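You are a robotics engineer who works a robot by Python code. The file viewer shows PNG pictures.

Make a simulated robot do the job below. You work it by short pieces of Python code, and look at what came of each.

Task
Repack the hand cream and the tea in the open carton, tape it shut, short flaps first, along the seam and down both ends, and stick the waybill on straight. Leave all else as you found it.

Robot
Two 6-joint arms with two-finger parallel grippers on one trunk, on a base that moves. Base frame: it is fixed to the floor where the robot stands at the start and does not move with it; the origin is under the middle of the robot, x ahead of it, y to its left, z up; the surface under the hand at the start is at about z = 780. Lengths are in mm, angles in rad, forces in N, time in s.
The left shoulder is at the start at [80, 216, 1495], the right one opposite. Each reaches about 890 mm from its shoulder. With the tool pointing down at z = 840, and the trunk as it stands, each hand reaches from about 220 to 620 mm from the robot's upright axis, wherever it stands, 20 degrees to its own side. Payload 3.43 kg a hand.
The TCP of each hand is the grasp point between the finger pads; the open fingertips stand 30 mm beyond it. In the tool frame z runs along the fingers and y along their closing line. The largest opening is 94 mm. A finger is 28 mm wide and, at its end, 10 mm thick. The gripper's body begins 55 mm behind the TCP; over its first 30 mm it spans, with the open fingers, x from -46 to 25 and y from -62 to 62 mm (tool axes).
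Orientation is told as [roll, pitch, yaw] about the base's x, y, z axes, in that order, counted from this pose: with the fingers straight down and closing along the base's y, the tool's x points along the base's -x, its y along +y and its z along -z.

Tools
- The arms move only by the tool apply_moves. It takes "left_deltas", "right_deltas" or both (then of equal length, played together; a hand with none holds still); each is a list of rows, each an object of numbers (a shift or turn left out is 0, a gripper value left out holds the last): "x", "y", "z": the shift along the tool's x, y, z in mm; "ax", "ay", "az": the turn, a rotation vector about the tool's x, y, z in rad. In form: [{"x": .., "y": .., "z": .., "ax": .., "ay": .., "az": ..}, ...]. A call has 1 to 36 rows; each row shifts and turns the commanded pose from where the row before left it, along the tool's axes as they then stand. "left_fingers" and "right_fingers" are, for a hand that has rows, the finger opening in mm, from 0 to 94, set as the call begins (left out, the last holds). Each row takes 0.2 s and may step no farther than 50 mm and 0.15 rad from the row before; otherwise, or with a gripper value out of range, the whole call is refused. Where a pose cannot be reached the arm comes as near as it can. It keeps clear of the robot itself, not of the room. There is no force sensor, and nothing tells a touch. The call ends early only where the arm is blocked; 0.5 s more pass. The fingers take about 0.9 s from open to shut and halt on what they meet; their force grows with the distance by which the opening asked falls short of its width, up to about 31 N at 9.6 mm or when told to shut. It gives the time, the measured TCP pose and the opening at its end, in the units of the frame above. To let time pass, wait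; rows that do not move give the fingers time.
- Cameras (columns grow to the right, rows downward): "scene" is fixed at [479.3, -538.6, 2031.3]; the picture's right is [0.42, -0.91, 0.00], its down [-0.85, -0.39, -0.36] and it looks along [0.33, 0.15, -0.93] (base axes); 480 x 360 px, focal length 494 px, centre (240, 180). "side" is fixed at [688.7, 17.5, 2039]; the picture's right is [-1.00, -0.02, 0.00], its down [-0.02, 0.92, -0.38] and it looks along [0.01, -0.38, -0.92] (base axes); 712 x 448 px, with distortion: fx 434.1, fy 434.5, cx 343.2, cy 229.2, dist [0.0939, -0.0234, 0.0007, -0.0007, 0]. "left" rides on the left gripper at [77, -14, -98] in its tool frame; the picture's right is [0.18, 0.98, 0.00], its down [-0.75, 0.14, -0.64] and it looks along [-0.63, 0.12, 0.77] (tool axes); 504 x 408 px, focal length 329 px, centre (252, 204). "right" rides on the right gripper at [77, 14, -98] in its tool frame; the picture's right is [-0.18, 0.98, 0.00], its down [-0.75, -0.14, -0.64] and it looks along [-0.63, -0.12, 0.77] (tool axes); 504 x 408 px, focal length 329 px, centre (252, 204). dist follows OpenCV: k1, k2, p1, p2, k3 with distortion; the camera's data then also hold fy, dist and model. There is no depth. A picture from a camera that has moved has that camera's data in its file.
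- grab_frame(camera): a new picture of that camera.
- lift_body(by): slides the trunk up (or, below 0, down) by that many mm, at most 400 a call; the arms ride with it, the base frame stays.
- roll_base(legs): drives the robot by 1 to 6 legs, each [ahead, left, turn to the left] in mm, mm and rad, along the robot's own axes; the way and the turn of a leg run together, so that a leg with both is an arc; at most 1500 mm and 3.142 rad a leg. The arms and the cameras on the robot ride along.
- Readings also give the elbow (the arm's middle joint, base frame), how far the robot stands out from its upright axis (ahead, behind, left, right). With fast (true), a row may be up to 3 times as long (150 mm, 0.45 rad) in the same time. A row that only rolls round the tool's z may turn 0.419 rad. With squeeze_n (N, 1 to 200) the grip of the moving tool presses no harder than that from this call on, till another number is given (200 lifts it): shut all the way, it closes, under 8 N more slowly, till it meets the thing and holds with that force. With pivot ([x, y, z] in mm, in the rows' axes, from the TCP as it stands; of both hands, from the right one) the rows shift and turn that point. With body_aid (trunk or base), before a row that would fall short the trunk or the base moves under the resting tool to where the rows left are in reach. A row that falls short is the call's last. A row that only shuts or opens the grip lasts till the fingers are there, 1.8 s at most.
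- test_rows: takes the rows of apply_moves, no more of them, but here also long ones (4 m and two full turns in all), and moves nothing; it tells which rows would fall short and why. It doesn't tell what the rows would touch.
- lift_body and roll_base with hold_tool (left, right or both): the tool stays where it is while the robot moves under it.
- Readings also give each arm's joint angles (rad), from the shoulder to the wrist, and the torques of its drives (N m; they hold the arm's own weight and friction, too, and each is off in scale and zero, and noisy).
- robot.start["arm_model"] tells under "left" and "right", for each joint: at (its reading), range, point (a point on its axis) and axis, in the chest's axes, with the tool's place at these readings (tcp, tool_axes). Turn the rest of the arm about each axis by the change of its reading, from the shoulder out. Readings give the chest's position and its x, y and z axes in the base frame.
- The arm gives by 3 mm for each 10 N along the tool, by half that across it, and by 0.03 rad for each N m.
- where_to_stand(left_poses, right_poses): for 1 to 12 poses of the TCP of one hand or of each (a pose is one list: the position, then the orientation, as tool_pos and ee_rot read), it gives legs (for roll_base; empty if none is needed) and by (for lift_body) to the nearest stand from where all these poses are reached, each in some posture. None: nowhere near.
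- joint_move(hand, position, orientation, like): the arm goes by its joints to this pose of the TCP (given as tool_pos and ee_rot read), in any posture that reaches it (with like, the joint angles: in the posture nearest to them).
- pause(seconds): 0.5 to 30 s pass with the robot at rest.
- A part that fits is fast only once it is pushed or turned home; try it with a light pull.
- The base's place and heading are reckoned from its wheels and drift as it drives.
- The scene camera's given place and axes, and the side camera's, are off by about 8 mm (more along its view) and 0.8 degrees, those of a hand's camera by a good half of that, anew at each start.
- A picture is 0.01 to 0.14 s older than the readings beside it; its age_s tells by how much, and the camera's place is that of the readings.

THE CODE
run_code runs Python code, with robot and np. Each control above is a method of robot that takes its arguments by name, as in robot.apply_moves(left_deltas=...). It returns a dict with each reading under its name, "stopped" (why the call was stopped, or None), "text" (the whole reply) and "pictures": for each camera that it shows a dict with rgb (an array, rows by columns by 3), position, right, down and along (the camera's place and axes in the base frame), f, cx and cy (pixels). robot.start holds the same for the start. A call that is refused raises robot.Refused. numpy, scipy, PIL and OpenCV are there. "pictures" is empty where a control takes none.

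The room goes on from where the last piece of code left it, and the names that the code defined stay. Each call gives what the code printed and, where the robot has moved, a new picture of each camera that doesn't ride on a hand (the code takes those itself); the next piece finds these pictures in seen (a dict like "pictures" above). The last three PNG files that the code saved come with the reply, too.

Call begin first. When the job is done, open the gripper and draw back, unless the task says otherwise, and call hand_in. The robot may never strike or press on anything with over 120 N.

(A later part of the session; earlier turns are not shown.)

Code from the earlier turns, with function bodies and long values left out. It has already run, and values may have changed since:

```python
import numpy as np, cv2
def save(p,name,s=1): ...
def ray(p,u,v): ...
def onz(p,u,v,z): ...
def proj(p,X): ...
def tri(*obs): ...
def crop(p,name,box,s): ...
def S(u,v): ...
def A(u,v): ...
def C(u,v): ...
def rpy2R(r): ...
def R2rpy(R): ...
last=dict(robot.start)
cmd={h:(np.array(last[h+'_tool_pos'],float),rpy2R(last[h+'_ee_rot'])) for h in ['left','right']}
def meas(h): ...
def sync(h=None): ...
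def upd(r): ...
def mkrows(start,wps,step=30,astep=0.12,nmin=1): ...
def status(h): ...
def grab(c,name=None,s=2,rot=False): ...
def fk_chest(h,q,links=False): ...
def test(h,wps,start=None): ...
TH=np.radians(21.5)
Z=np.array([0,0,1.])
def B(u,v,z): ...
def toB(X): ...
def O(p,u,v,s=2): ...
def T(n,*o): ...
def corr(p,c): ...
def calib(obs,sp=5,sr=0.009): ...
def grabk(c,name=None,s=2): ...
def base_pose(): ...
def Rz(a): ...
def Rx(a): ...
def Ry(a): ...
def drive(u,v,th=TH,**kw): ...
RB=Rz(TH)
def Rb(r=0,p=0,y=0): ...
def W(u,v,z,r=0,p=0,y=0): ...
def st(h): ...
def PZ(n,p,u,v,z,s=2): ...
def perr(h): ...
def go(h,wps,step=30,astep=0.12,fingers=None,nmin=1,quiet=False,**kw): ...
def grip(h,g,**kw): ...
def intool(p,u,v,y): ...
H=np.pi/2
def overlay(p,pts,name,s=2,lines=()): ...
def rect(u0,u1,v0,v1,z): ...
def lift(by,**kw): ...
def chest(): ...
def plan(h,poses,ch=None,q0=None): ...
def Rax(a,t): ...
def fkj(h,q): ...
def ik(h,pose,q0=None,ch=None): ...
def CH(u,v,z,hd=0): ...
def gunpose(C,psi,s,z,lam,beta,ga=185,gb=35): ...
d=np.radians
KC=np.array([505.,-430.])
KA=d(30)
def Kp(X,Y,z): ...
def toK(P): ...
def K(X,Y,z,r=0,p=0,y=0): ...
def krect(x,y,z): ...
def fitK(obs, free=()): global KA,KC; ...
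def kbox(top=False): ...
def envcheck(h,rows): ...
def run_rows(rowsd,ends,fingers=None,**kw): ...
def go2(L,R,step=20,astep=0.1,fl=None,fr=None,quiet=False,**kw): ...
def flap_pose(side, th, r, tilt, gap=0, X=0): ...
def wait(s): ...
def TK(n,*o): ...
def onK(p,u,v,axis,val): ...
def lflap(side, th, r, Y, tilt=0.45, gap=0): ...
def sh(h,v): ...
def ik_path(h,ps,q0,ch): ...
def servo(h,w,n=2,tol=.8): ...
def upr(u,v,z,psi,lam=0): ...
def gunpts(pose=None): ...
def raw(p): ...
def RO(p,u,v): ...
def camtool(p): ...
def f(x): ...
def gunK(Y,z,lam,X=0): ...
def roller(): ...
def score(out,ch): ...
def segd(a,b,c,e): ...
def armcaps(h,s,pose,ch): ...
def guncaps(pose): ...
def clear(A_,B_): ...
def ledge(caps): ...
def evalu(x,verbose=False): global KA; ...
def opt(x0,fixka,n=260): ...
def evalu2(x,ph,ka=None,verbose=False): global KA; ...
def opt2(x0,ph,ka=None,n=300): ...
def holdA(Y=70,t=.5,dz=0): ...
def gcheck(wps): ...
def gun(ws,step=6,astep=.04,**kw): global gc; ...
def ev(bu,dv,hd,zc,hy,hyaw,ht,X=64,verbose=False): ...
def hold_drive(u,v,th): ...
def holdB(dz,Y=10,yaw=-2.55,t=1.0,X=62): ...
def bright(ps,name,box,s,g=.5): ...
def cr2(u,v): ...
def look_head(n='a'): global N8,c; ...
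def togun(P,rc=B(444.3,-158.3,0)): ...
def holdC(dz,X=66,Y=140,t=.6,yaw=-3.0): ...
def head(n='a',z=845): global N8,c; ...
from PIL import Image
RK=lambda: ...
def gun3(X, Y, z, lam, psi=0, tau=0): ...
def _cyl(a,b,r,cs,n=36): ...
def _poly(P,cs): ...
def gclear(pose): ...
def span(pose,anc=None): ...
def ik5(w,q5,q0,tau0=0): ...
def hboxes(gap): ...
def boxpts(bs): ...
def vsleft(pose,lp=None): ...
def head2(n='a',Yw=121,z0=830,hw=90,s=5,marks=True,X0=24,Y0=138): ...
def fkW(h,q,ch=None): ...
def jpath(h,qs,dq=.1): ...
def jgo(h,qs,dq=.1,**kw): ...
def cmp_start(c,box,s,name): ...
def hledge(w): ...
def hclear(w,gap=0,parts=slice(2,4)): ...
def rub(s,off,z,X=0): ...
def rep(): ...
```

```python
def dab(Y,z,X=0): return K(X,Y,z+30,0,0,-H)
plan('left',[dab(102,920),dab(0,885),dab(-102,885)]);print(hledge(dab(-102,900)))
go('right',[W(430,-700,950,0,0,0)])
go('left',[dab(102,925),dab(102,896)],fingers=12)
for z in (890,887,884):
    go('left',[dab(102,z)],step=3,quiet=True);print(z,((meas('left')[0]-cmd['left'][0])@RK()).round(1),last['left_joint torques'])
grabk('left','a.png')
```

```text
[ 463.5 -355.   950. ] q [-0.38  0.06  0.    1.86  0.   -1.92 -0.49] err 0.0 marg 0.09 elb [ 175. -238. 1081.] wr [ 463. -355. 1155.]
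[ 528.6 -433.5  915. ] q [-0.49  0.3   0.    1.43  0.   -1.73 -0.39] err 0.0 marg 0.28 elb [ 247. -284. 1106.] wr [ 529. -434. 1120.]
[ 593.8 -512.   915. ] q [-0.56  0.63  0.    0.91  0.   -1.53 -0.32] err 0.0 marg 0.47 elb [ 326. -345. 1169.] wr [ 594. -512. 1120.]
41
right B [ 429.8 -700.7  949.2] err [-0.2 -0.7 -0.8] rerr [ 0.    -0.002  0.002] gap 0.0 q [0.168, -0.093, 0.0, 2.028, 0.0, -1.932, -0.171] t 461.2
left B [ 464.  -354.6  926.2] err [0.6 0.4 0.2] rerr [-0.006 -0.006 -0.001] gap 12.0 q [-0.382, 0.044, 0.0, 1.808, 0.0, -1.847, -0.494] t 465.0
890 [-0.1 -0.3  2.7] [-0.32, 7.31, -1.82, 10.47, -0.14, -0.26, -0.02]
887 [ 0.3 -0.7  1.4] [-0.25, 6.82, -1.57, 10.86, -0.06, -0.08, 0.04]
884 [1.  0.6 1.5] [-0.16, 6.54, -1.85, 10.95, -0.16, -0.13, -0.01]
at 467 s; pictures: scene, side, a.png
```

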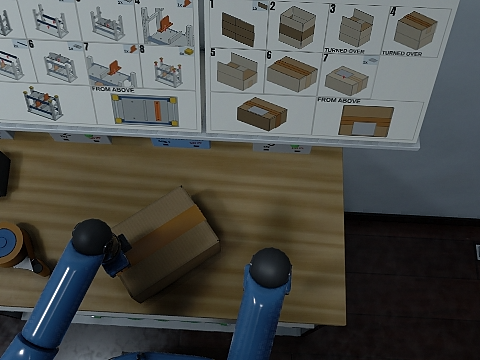

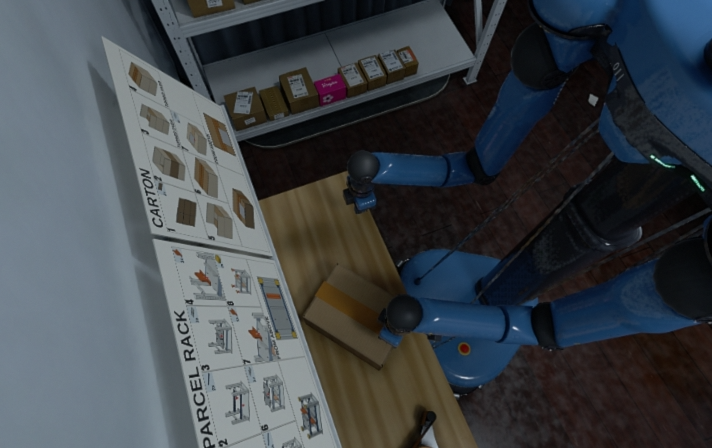

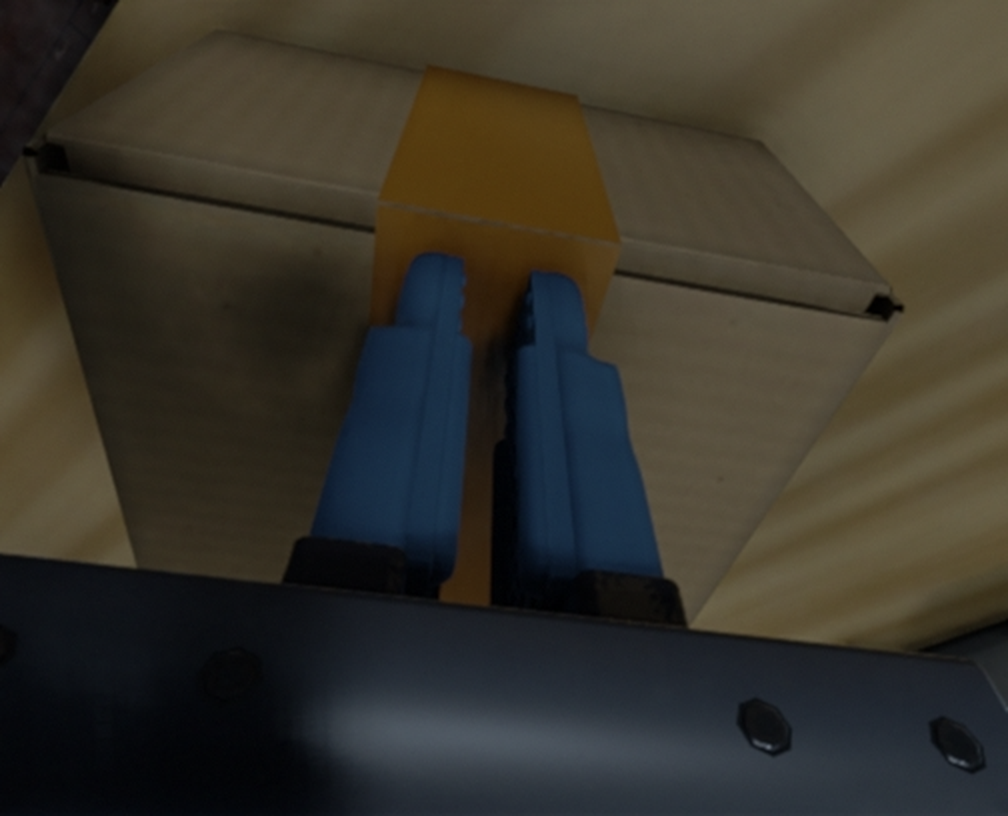

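```python
def Fz(h,base):
    return round((base-last[h+'_joint torques'][3])/(np.linalg.norm((meas(h)[0]-np.array(last[h+'_elbow']))[:2])/1000),1)
b0=last['left_joint torques'][3]
for z in (882,880,878,876):
    go('left',[dab(102,z)],step=3,quiet=True);f=Fz('left',b0);print(z,toK(meas('left')[0]),f,last['left_joint torques'])
    if f>8: break
grabk('left','a.png')
```

```text
882 [  0.2 102.  914.4] 9.5 [-0.79, 5.39, -1.56, 7.94, 0.22, -0.06, 0.05]
at 467 s; pictures: scene, side, a.png
```

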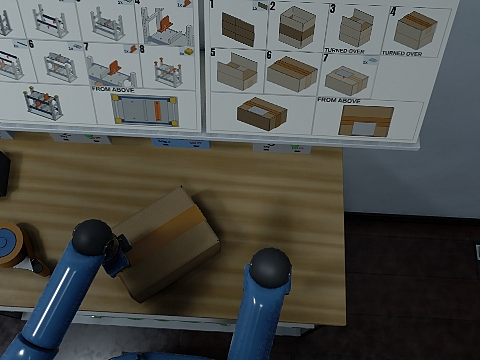

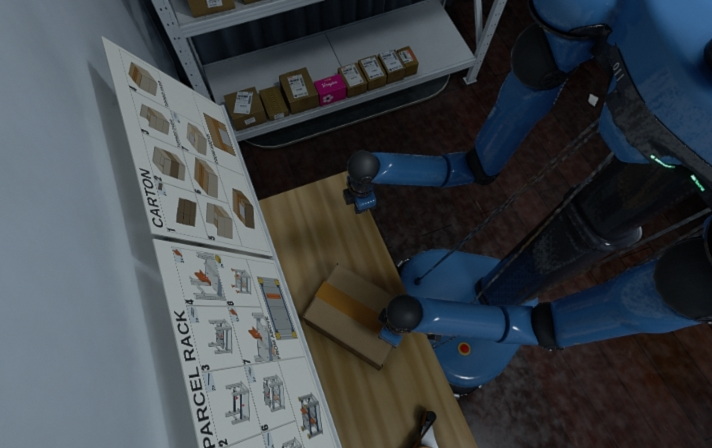

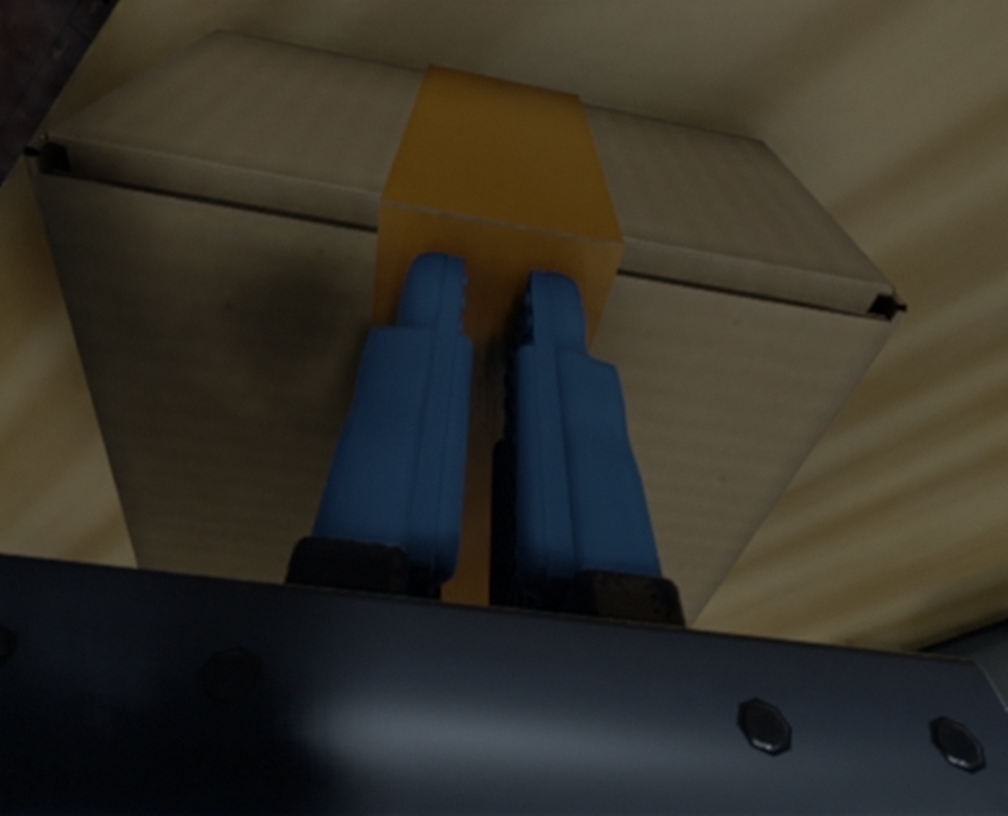

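```python
Yp=102
for Y in np.arange(85,-103,-17):
    go('left',[dab(Yp,893),dab(Y,893),dab(Y,888)],step=20,quiet=True);b0=last['left_joint torques'][3]
    go('left',[dab(Y,881.5)],step=4,quiet=True);print(Y,toK(meas('left')[0]),Fz('left',b0));Yp=Y
go('left',[dab(Yp,900),dab(40,935)])
grabk('left','a.png')
```

```text
85 [ -1.6  86.6 913.7] 13.8
68 [ -1.7  68.6 915. ] 12.3
51 [ -0.5  51.8 915.9] 10.9
34 [ -0.9  33.6 914.3] 12.2
17 [ -2.2  17.5 914.7] 12.1
0 [ -2.    1.2 915.8] 11.4
-17 [ -2.  -17.5 915.2] 10.6
-34 [ -2.2 -34.4 915.9] 8.0
-51 [ -0.7 -51.6 914.5] 12.3
-68 [ -0.4 -67.5 915.5] 10.4
-85 [ -0.6 -84.4 915. ] 7.8
-102 [ -0.1 -99.8 914.9] 11.6
left B [ 501.2 -402.6  963.2] err [-1.8  0.1 -1.8] rerr [-0.005 -0.007  0.001] gap 11.7 q [-0.456, 0.208, 0.0, 1.719, 0.002, -1.92, -0.421] t 489.4
at 489 s; pictures: scene, side, a.png
```

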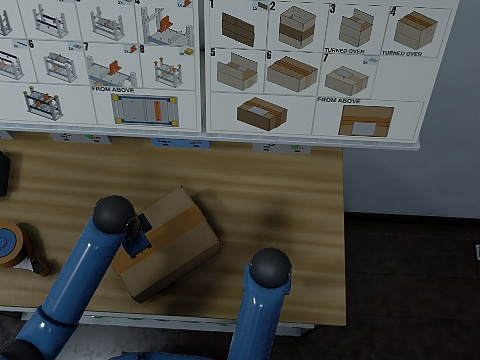

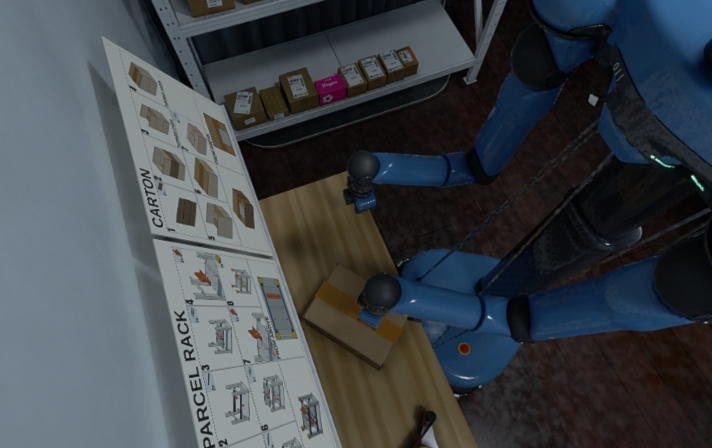

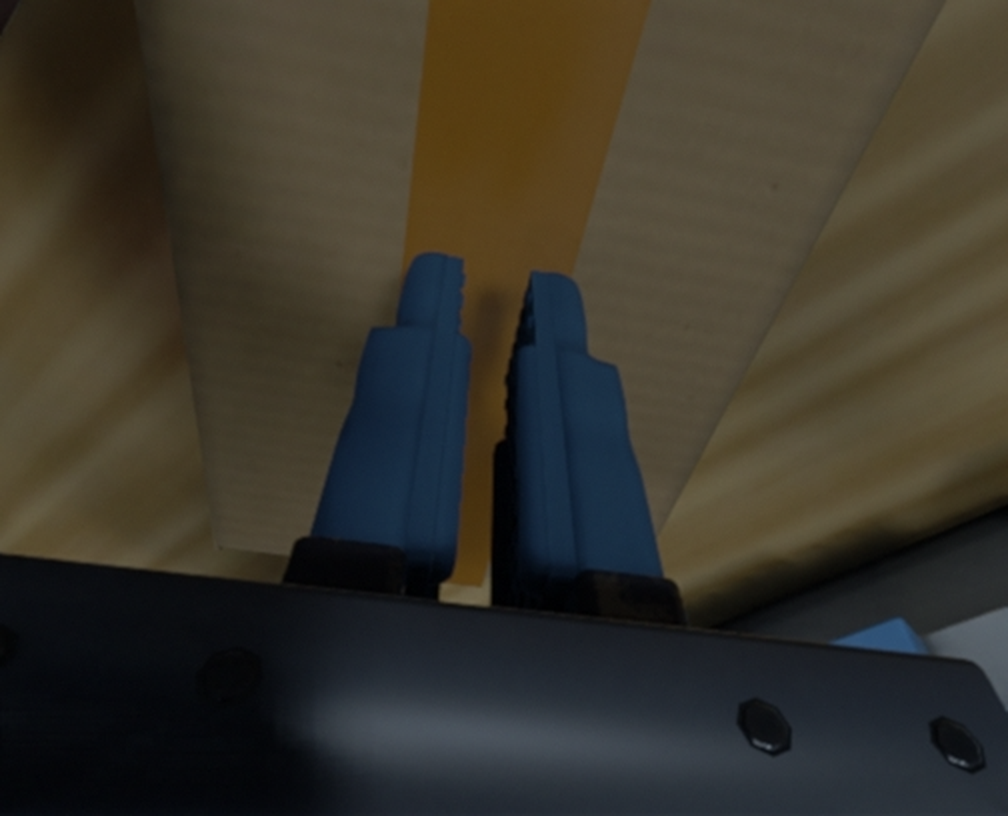

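```python
S0=robot.start['pictures']['scene'];S1=grab('scene')
def onz(p,u,v,z):
    r=np.array(p['along'])+(u-p['cx'])/p['f']*np.array(p['right'])+(v-p['cy'])/p['f']*np.array(p['down']);o=np.array(p['position']);return toB(o+r*(z-o[2])/r[2])[:2]
a0,b0_=onz(S0,156.7,282,783),onz(S0,166.7,192.7,783);a1,b1=onz(S1,140.3,303.3,783),onz(S1,220.3,251.3,783)
def cen(a,b):
    y=(a-b)/np.linalg.norm(a-b);x=np.array([y[1],-y[0]]);return (a+b)/2+88*x,np.degrees(np.arctan2(x[1],x[0])),np.linalg.norm(a-b)
c0,c1=cen(a0,b0_),cen(a1,b1);print(c0,c1)
KT=KC+(c0[0]-c1[0]);AT=KA+d(c0[1]-c1[1]);print(KT,np.degrees(AT))
def side(s,off,z,C=None,A=None,t=.15):
    C=KC if C is None else C;A=KA if A is None else A
    Rk=RB@Rz(A);R=Rk@rpy2R([0,-t,np.pi if s>0 else 0])
    return B(C[0],C[1],z)+Rk@np.array([s*(89+off),0,0])-R@np.array([-13,0,26]),R
for h,s in (('left',1),('right',-1)):
    ws=[side(s,20,905),side(s,0,835),side(s,0,835,(KC+KT)/2,(KA+AT)/2),side(s,0,835,KT,AT),side(s,20,905,KT,AT)];plan(h,ws);print([hledge(w) for w in ws],hclear(ws[1],70))
```

```text
(array([ 564.76115115, -366.60310175]), np.float64(90.48106157143913), np.float64(238.2083961576502)) (array([ 533.22030179, -462.1451156 ]), np.float64(37.11843608483475), np.float64(235.14221228864884))
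[ 560.15639805 -337.96502754] 93.06315544336697
[ 625.4 -353.2  928.8] q [-0.22  0.55  0.    1.09  0.12 -1.72 -2.22] err 0.0 marg 0.28 elb [ 337. -264. 1149.] wr [ 649. -334. 1132.]
[ 610.  -366.   858.8] q [-0.25  0.55  0.    0.87  0.12 -1.5  -2.21] err 0.2 marg 0.51 elb [ 335. -270. 1148.] wr [ 633. -346. 1062.]
[ 586.7 -288.9  858.8] q [-0.09  0.36  0.    1.16  0.14 -1.57 -1.89] err 0.0 marg 0.44 elb [ 285. -231. 1113.] wr [ 599. -261. 1062.]
[ 554.5 -232.4  858.8] q [ 0.03  0.21  0.    1.38  0.15 -1.59 -1.55] err 0.2 marg 0.42 elb [ 235. -212. 1092.] wr [ 553. -202. 1062.]
[ 553.4 -212.4  928.8] q [ 0.08  0.21  0.    1.59  0.15 -1.81 -1.56] err 0.1 marg 0.20 elb [ 235. -207. 1093.] wr [ 552. -182. 1132.]
[-14, 42, 64, 102, 83] (29, 126)
[ 431.9 -513.8  928.8] q [-0.38 -0.12  0.    1.99  0.05 -1.72 -0.31] err 0.1 marg 0.28 elb [ 116. -649. 1074.] wr [ 408. -534. 1132.]
[ 447.3 -501.1  858.8] q [-0.4  -0.08  0.    1.73  0.04 -1.5  -0.3 ] err 0.1 marg 0.50 elb [ 129. -644. 1074.] wr [ 424. -521. 1062.]
[ 502.  -482.6  858.8] q [-0.36  0.1   0.    1.52  0.11 -1.52 -0.8 ] err 0.0 marg 0.49 elb [ 191. -621. 1082.] wr [ 490. -511. 1062.]
[ 565.8 -443.6  858.8] q [-0.37  0.36  0.    1.17  0.14 -1.48 -1.26] err 0.0 marg 0.53 elb [ 273. -588. 1113.] wr [ 568. -474. 1062.]
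[ 566.9 -463.5  928.8] q [-0.33  0.33  0.    1.43  0.15 -1.72 -1.27] err 0.2 marg 0.29 elb [ 267. -597. 1108.] wr [ 568. -494. 1132.]
[227, 222, 159, 89, 67] (29, 126)
at 489 s; pictures: none, as the robot has not moved
```

```python
AT=d(92.5)
def shY(w,dY): return (w[0]+RK()@np.array([0,dY,0]),w[1])
wl=[K(60,90,950,0,0,-2.4),shY(side(1,22,905),120),shY(side(1,20,850),80),side(1,15,835)]
plan('left',wl);print([hledge(w) for w in wl])
go('left',wl,fingers=70,step=20)
go('right',[side(-1,25,915),side(-1,15,835)],fingers=70,step=20)
rep()
for o in (8,4,2):
    go2([side(1,o,835)],[side(-1,o,835)],step=3,quiet=True);print(o,end=' ');rep()
```

```text
[ 517.3 -325.9  950. ] q [-0.27  0.17  0.    1.73  0.   -1.9  -1.43] err 0.0 marg 0.11 elb [ 216. -242. 1088.] wr [ 517. -326. 1155.]
[ 550.2 -259.6  928.8] q [-0.05  0.27  0.    1.51  0.11 -1.89 -2.37] err 0.0 marg 0.11 elb [ 256. -223. 1100.] wr [ 574. -240. 1132.]
[ 574.3 -291.6  873.8] q [-0.12  0.36  0.    1.22  0.11 -1.68 -2.32] err 0.1 marg 0.33 elb [ 282. -235. 1112.] wr [ 598. -272. 1077.]
[ 621.5 -356.4  858.8] q [-0.23  0.59  0.    0.8   0.12 -1.47 -2.24] err 0.0 marg 0.53 elb [ 348. -268. 1158.] wr [ 645. -337. 1062.]
[112, 61, 56, 31]
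left B [ 624.3 -358.7  858.9] err [ 2.8 -2.3  0.1] rerr [0.001 0.001 0.002] gap 70.3 q [-0.227, 0.611, 0.0, 0.749, 0.119, -1.452, -2.238] t 494.6
right B [ 436.7 -510.9  858.8] err [ 1.  -0.3  0. ] rerr [ 0.    -0.004  0.007] gap 70.1 q [-0.382, -0.117, 0.0, 1.759, 0.047, -1.494, -0.318] t 498.0
left errK [ 1.  -3.6  0. ] tq [0.14, 14.14, -1.91, 9.19, -0.05, -0.3, -0.02] | right errK [ 0.6 -0.9  0. ] tq [-0.21, 6.56, 0.35, 5.92, -0.07, 0.02, -0.03] | 
8 left errK [ 0.2 -1.4 -0.6] tq [-0.4, 14.34, -1.58, 9.59, 0.07, -0.21, 0.03] | right errK [-0.3 -0.  -2.5] tq [-0.51, 7.49, 0.12, 5.97, -0.04, -0.04, 0.01] | 
4 left errK [-0.1 -1.3 -0.3] tq [-0.09, 13.6, -1.44, 10.21, -0.04, -0.15, -0.04] | right errK [-0.1  0.7 -1.4] tq [-0.48, 7.87, 0.06, 6.3, -0.06, -0.09, -0.02] | 
2 left errK [-0.2 -1.3  0.5] tq [0.14, 13.43, -1.78, 9.44, 0.05, -0.46, -0.04] | right errK [ 0.   1.3 -1. ] tq [-0.26, 7.62, 0.5, 6.84, -0.04, 0.16, -0.05] |
at 500 s; pictures: scene, side
```

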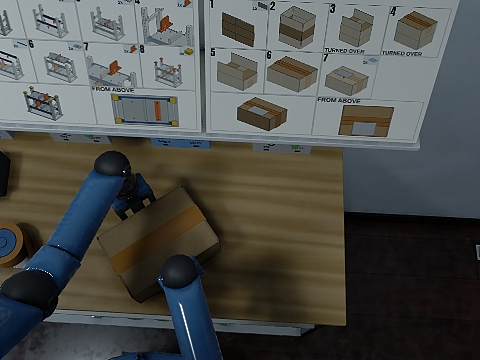

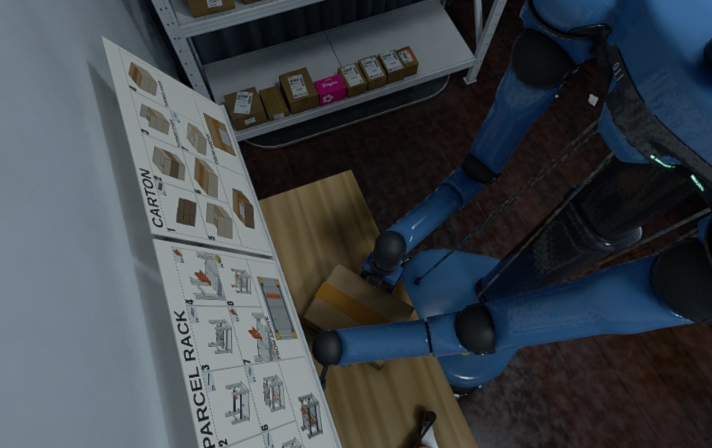

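```python
t0=np.array(last['right_joint torques'])
for o in (0,-1.5,-3,-4.5):
    go2([side(1,o,835)],[side(-1,o,835)],step=3,quiet=True);print(o,end=' ');rep()
    if np.linalg.norm((np.array(last['right_joint torques'])-t0)[[0,5]])>2.2: break
print(o)
```

```text
0 left errK [ 1.4 -1.2  0.4] tq [-2.34, 12.71, -1.66, 9.07, 0.87, -1.25, 0.06] | right errK [-0.6  2.3 -2.6] tq [-0.41, 11.44, 0.13, 7.44, 0.32, 1.05, -0.1] | 
-1.5 left errK [ 2.8 -2.5  1.9] tq [-2.39, 10.81, -2.36, 7.83, 1.21, -1.84, 0.05] | right errK [-1.9  1.8 -2.9] tq [-1.7, 13.41, 0.22, 7.38, 0.42, 1.59, -0.08] | 
-3 left errK [ 4.2 -0.6  2. ] tq [-3.73, 10.22, -1.38, 7.39, 1.86, -2.79, -0.08] | right errK [-4.5  1.  -3. ] tq [-2.43, 15.22, 0.2, 8.32, 0.63, 2.17, 0.06] | 
-3
at 502 s; pictures: scene, side
```

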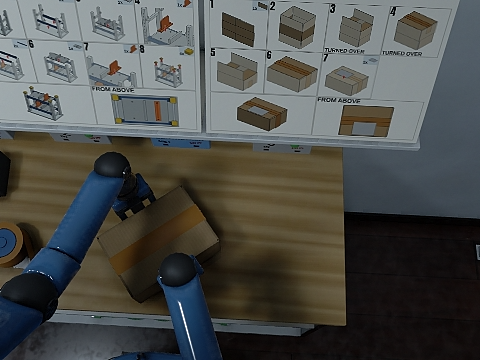

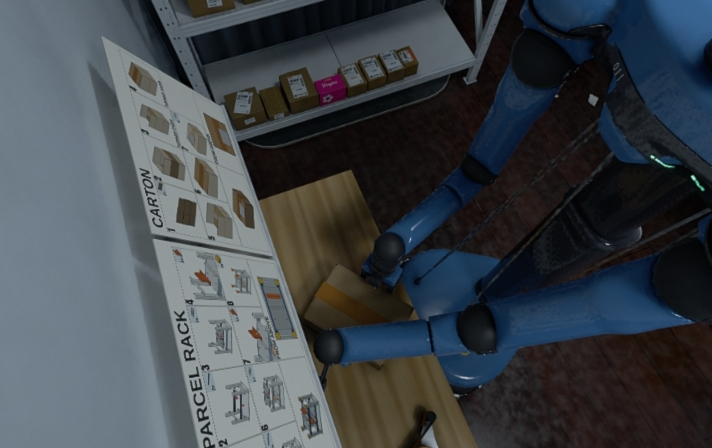

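```python
def stage(f0,f1,n=12,o=-1.5):
    fs=np.linspace(f0,f1,n+1)[1:]
    go2([side(1,o,835.5,KC+(KT-KC)*f,KA+(AT-KA)*f) for f in fs],[side(-1,o,835.5,KC+(KT-KC)*f,KA+(AT-KA)*f) for f in fs],step=12,astep=.05,quiet=True);rep()
stage(0,.5,14);Image.fromarray(cv2.resize(grab('scene')['rgb'][130:340,0:280],None,fx=3,fy=3,interpolation=cv2.INTER_CUBIC)).save('a.png')
```

```text
left errK [ 2.  -0.3 -0.3] tq [-3.35, 10.53, -1.81, 8.76, 1.92, -1.23, 0.0] | right errK [-1.7 -0.4 -1.9] tq [-4.2, 16.26, 0.37, 7.6, 1.61, 1.52, -0.15] |
at 505 s; pictures: scene, side, a.png
```

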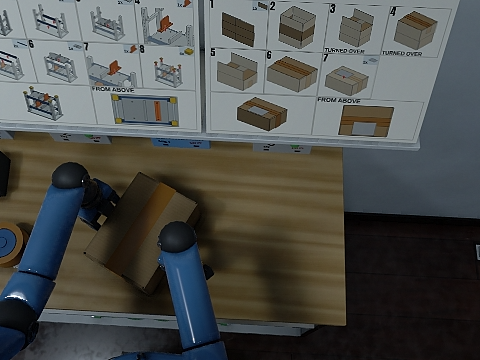

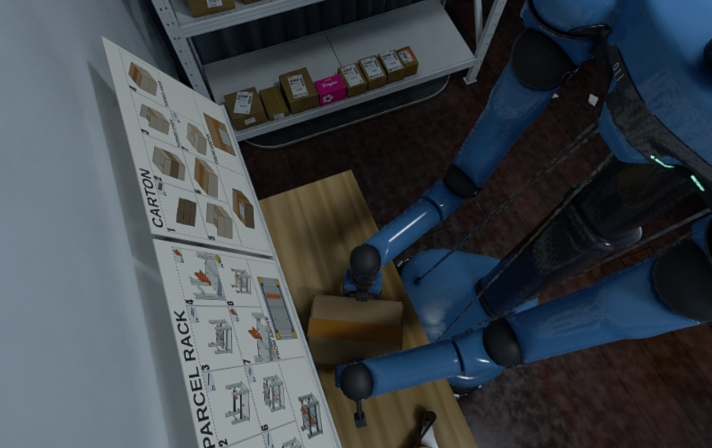

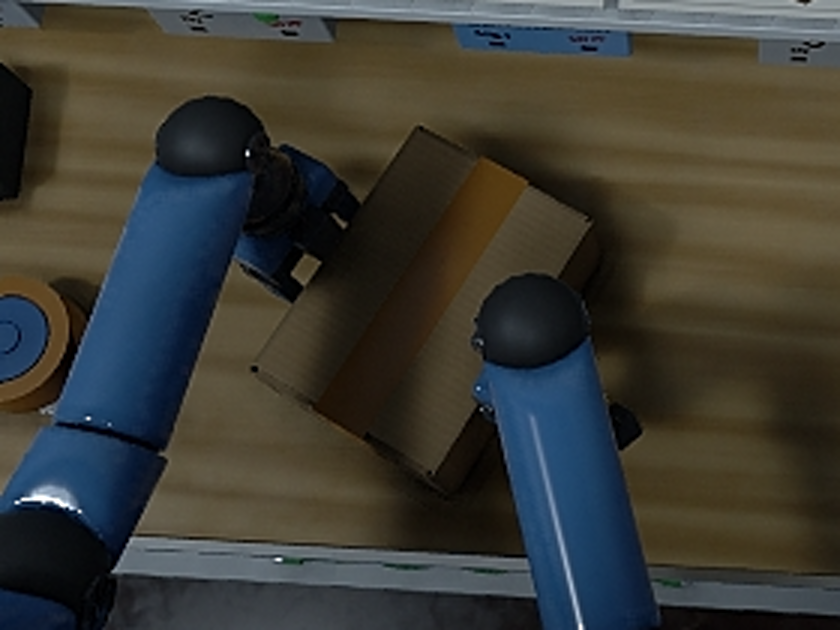

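```python
stage(.5,1,14)
KC,KA=KT.copy(),AT
go2([side(1,6,835.5),side(1,20,840),side(1,25,925)],[side(-1,6,835.5),side(-1,20,840),side(-1,25,925)],step=12)
go2([W(430,-140,955,0,-.1,-.5)],[W(430,-560,955,0,-.1,.5)],step=25)
cmp_start('scene',(0,130,250,330),3,'a.png')
```

```text
left errK [-0.   0.7 -1.2] tq [-2.69, 9.4, -1.62, 10.52, 1.94, -0.1, -0.01] | right errK [-2.7 -4.4 -0.6] tq [-5.05, 17.57, 0.31, 6.82, 1.96, 0.51, -0.06] | 
left B [ 554.3 -208.1  947.3] err [-0.2 -0.8 -1.5] rerr [-0.004 -0.007 -0.01 ] gap 70.3 q [0.093, 0.227, 0.0, 1.635, 0.161, -1.861, -1.581] t 510.9
right B [ 564.1 -466.4  950.8] err [-1.7  2.2  2. ] rerr [-0.003 -0.004  0.001] gap 70.1 q [-0.326, 0.333, 0.0, 1.491, 0.145, -1.777, -1.258] t 510.9
left B [ 431.8 -140.1  953.6] err [ 1.8 -0.1 -1.4] rerr [-0.006 -0.001 -0.007] gap 70.3 q [0.29, -0.108, 0.0, 2.058, 0.082, -1.88, -0.768] t 513.9
right B [ 428.9 -559.4  954. ] err [-1.1  0.6 -1. ] rerr [-0.001 -0.007 -0.001] gap 70.1 q [-0.264, -0.127, 0.0, 2.077, 0.023, -1.847, -0.229] t 513.9
at 514 s; pictures: scene, side, a.png
```

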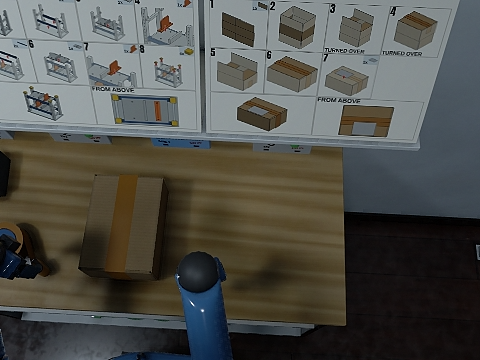

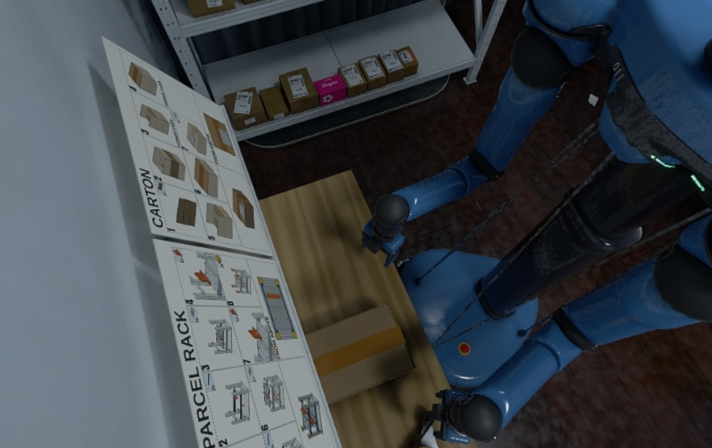

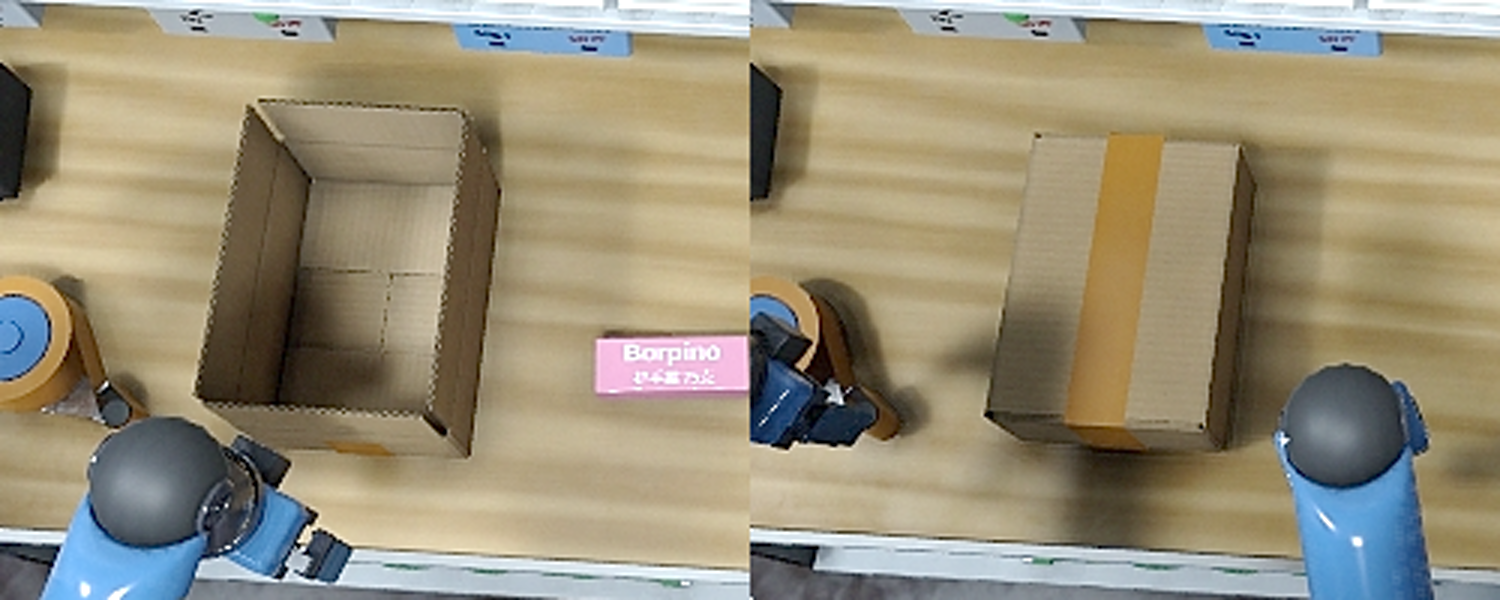

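```python
bright([grab('scene') for i in range(6)],'a.png',(205,0,430,140),6,g=1)
```

```text
at 514 s; pictures: a.png
```

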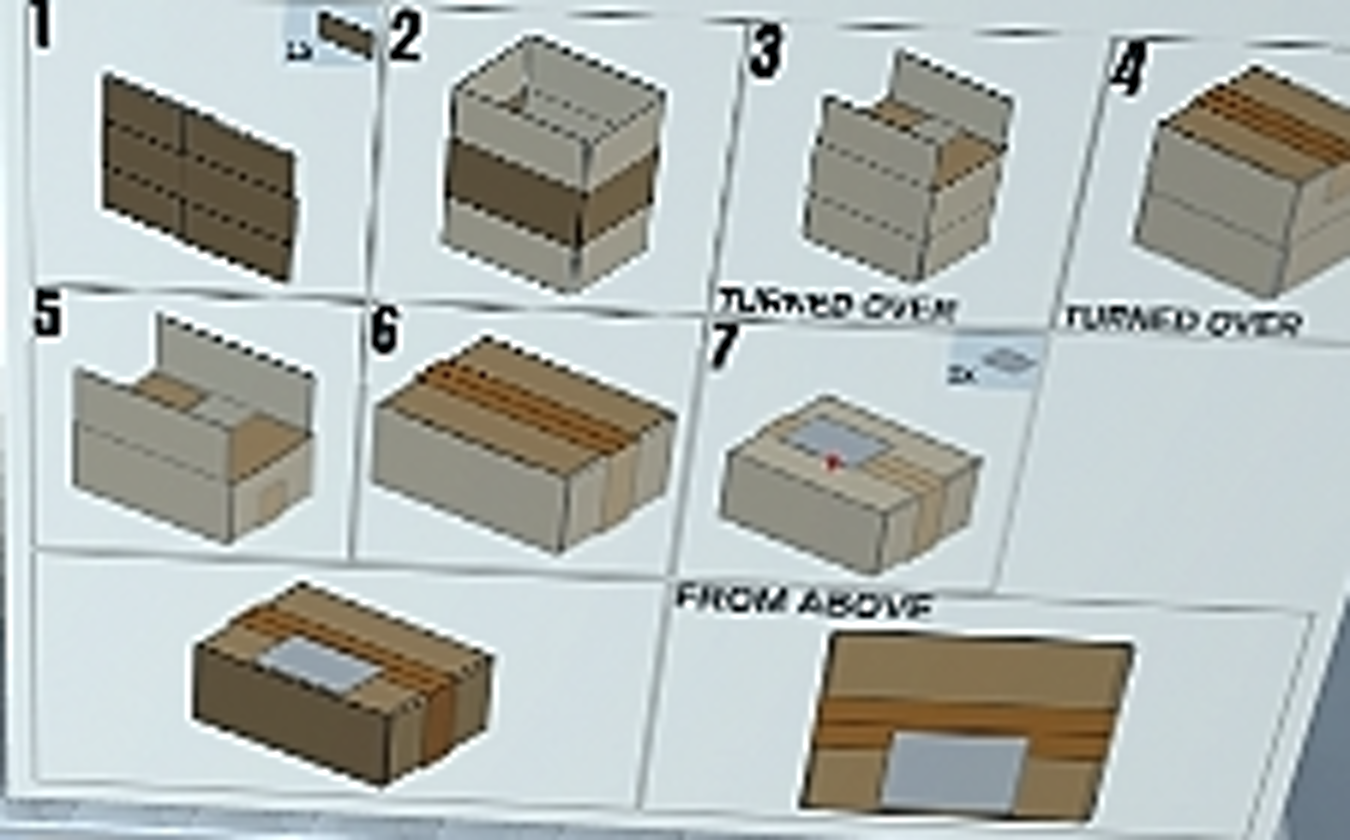

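```python
def onz(p,u,v,z):
    o,dd=ray(p,u,v);return o+dd*(z-o[2])/dd[2]
lift(40)
drive(45,70,TH);st('left');st('right')
w1=W(560,110,965,0,-.1,-.5);plan('left',[w1]);print(hledge(w1))
go('right',[W(420,-260,990,0,0,0)])
go('left',[w1],fingers=94);L1=grabk('left','a.png')
w2=W(590,150,925,-.55,-.1,-.2);plan('left',[w2]);print(hledge(w2))
go('left',[w2]);L2=grabk('left','b.png')
```

```text
chest [195.8, -385.9, 1479.3] None
base [52.1 73.8  0. ] 0.374 None
left B [443.6 364.6 995.4] err [0. 0. 0.] rerr [0. 0. 0.] gap 70.3 q [0.29, -0.108, 0.0, 2.056, 0.082, -1.88, -0.768] t 518.7
right B [439.5 -54.3 994.7] err [0. 0. 0.] rerr [0. 0. 0.] gap 70.1 q [-0.264, -0.126, 0.0, 2.077, 0.023, -1.848, -0.23] t 518.7
[560. 110. 965.] q [-0.39  0.25  0.    1.54  0.01 -1.68 -0.11] err 0.0 marg 0.32 elb [ 248.  242. 1138.] wr [ 542.  120. 1169.]
93
right B [ 421.6 -260.3  991.7] err [ 1.6 -0.3  1.7] rerr [-0.002 -0.001  0.006] gap 70.1 q [0.384, -0.091, 0.0, 2.035, -0.002, -1.943, -0.393] t 520.7
left B [562.1 111.1 961.8] err [ 2.1  1.1 -3.2] rerr [-0.001  0.004 -0.001] gap 94.2 q [-0.386, 0.255, 0.0, 1.524, 0.012, -1.681, -0.11] t 523.2
[590. 150. 925.] q [-0.07  0.31  0.    1.22  0.56 -1.53 -0.18] err 0.1 marg 0.48 elb [ 279.  280. 1147.] wr [ 594.  258. 1099.]
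48
left B [593.3 148.9 922.6] err [ 3.3 -1.1 -2.4] rerr [-0.001 -0.002 -0.001] gap 94.2 q [-0.066, 0.316, 0.0, 1.216, 0.56, -1.522, -0.183] t 525.2
at 525 s; pictures: scene, side, a.png, b.png
```

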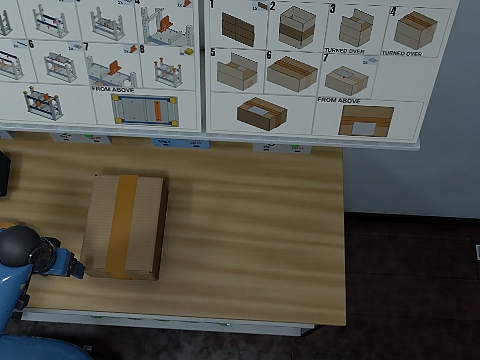

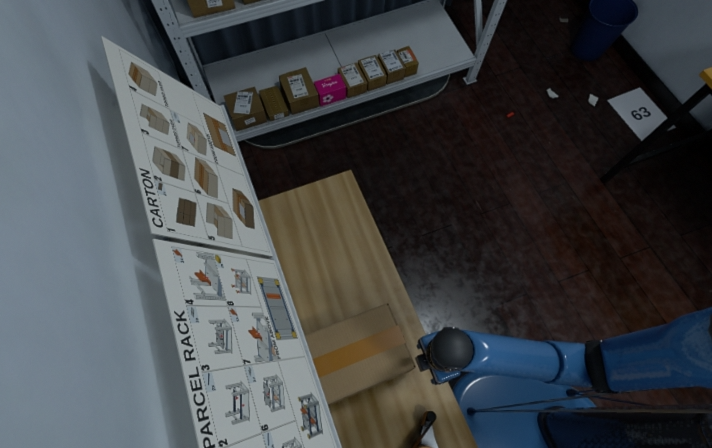

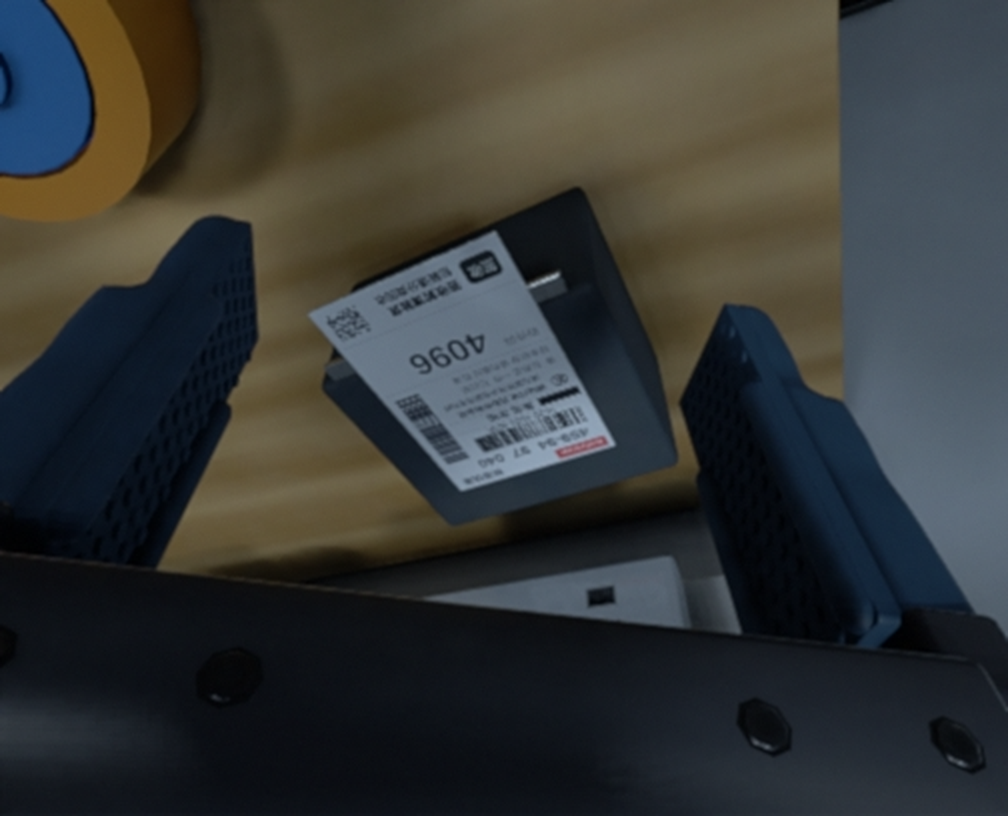

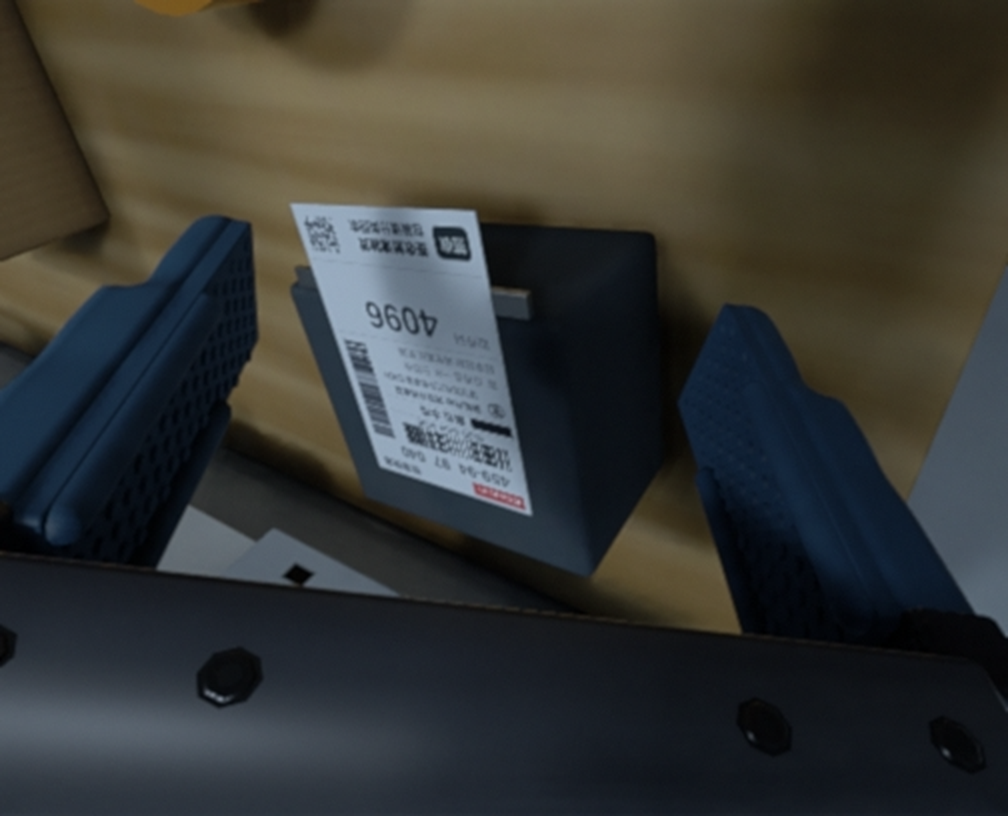

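```python
NR=T('NR',O(L1,308,314),O(L2,290,203));NL=T('NL',O(L1,495,230),O(L2,476,211));FL=T('FL',O(L1,615,445),O(L2,532,515));FR=T('FR',O(L1,461,491),O(L2,379,467))
T('bar L front',O(L1,559,271),O(L2,528,290));T('bar L back',O(L1,566,291),O(L2,531,319));T('pr bottom NL',O(L1,580,186),O(L2,655,233));T('pr bottom FL',O(L1,677,462),O(L2,664,466))
print(np.linalg.norm(NR-NL),np.linalg.norm(FL-NL),np.linalg.norm(FR-NR),np.linalg.norm(FR-FL))
bright([grab('left') for i in range(3)],'a.png',(130,85,350,300),4)
```

```text
NR [549.7 243.3 856.6] bench [600.6  24.9 856.6] [0.3, 0.3]
NL [511.6 308.7 856.2] bench [589.1  99.7 856.2] [0.0, 0.0]
FL [611.9 366.3 856.5] bench [703.6 116.5 856.5] [0.6, 0.6]
FR [649.6 300.1 857.2] bench [714.4  41.1 857.2] [0.5, 0.5]
bar L front [525.2 331.1 856. ] bench [610.  115.6 856. ] [0.5, 0.5]
bar L back [534.6 334.9 854.4] bench [620.1 115.7 854.4] [0.3, 0.3]
pr bottom NL [530.9 344.2 782.9] bench [620.1 125.7 782.9] [0.6, 0.6]
pr bottom FL [547.6 381.  890.9] bench [649.1 153.8 890.9] [23.5, 23.5]
75.68969546774514 115.66304509219871 114.92001566306888 76.18543167824149
at 525 s; pictures: a.png
```

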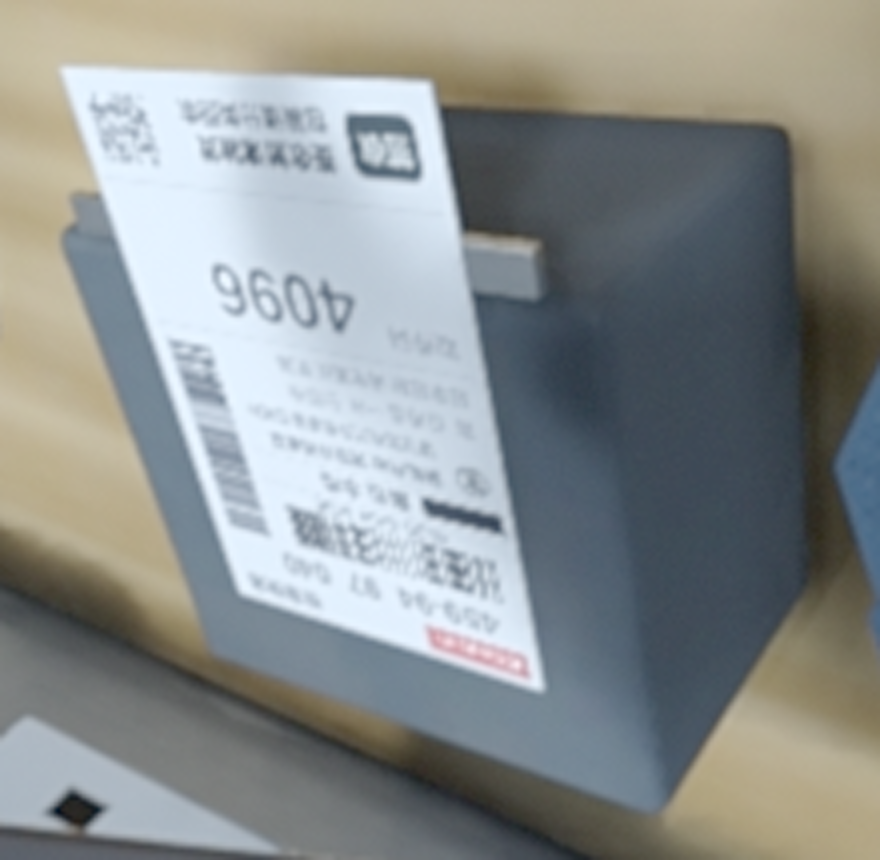

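```python
eu=(FL+FR-NL-NR);eu[2]=0;eu/=np.linalg.norm(eu);ev=np.cross(Z,eu);LC=(NL+NR+FL+FR)/4
RG=np.array([-eu,-Z,-ev]).T;print(np.linalg.det(RG),toB(LC))
def pinch(depth,dz=0,along=4):
    return LC+eu*(-57.6+along)+ev*(38-depth+30)+Z*dz,RG
ch=CH(52.1,73.8,1330,0)
mid=(B(570,200,900),Rb(-1.1,0,.05))
plan('left',[mid,pinch(-30,20),pinch(-25),pinch(20),pinch(20,70)],ch);print([hledge(w) for w in (mid,pinch(20),pinch(20,70))])
plan('right',[W(470,-250,1110,0,-.9,0)])
```

```text
1.0 [651.9  70.6 856.6]
[570. 200. 900.] q [ 0.21  0.23  0.    1.48  1.12 -1.78  0.05] err 0.0 marg 0.23 elb [248. 315. 986.] wr [561. 382. 993.]
[584.8 159.9 876.6] q [ 0.17  0.27  0.    1.06  1.56 -1.6  -0.25] err 0.0 marg 0.41 elb [261. 312. 990.] wr [556. 363. 877.]
[585.5 154.9 856.6] q [ 0.16  0.3   0.    0.94  1.57 -1.59 -0.33] err 0.0 marg 0.42 elb [271. 312. 994.] wr [556. 358. 857.]
[592.  110.4 856.6] q [ 0.06  0.3   0.    0.94  1.6  -1.49 -0.33] err 0.0 marg 0.52 elb [275. 297. 995.] wr [563. 313. 857.]
[592.  110.4 926.6] q [ 0.06  0.23  0.    1.28  1.58 -1.48 -0.07] err 0.0 marg 0.52 elb [249. 296. 985.] wr [563. 313. 927.]
[140, 130, 130]
[ 470. -250. 1110.] q [ 0.55 -0.35  0.    2.39  0.45 -1.25 -0.52] err 0.0 marg 0.17 elb [  54.  -93. 1128.] wr [ 309. -250. 1238.]
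at 525 s; pictures: none, as the robot has not moved
```

```python
go('right',[W(520,-250,1105,0,-.9,0)])
go('left',[(B(560,200,980),Rb(-.8,0,0)),(B(560,205,1060),Rb(-1.1,0,.05))],fingers=26)
lift(1330-last['chest position'][2])
go('left',[pinch(-40,25)],step=15,astep=.08)
servo('left',pinch(-22,.5))
P1=grabk('left');overlay(P1,[NR,NL,FL,FR],'a.png');print(last['chest position'])
```

```text
right B [ 520.6 -248.3 1105.8] err [0.6 1.7 0.8] rerr [-0.003  0.002 -0.002] gap 70.1 q [0.435, -0.223, 0.0, 2.281, 0.358, -1.23, -0.41] t 527.2
left B [ 560.2  206.2 1061.4] err [0.2 1.2 1.4] rerr [-0.001  0.001  0.001] gap 25.7 q [0.236, 0.208, 0.0, 1.541, 1.127, -1.812, 0.082] t 528.9
chest [21.0, 89.4, 1329.2] None
left B [583.2 167.1 881.9] err [-0.2 -2.7  0.3] rerr [ 0.001 -0.002  0.001] gap 25.7 q [0.195, 0.257, 0.0, 1.094, 1.559, -1.614, -0.223] t 532.8
left B [588.  152.6 856.5] err [ 2.5 -0.8 -0.5] rerr [ 0.001 -0.001  0.001] gap 25.7 q [0.157, 0.293, 0.0, 0.955, 1.567, -1.578, -0.321] t 535.2
[21.3, 89.6, 1329.1]
at 535 s; pictures: scene, side, a.png
```

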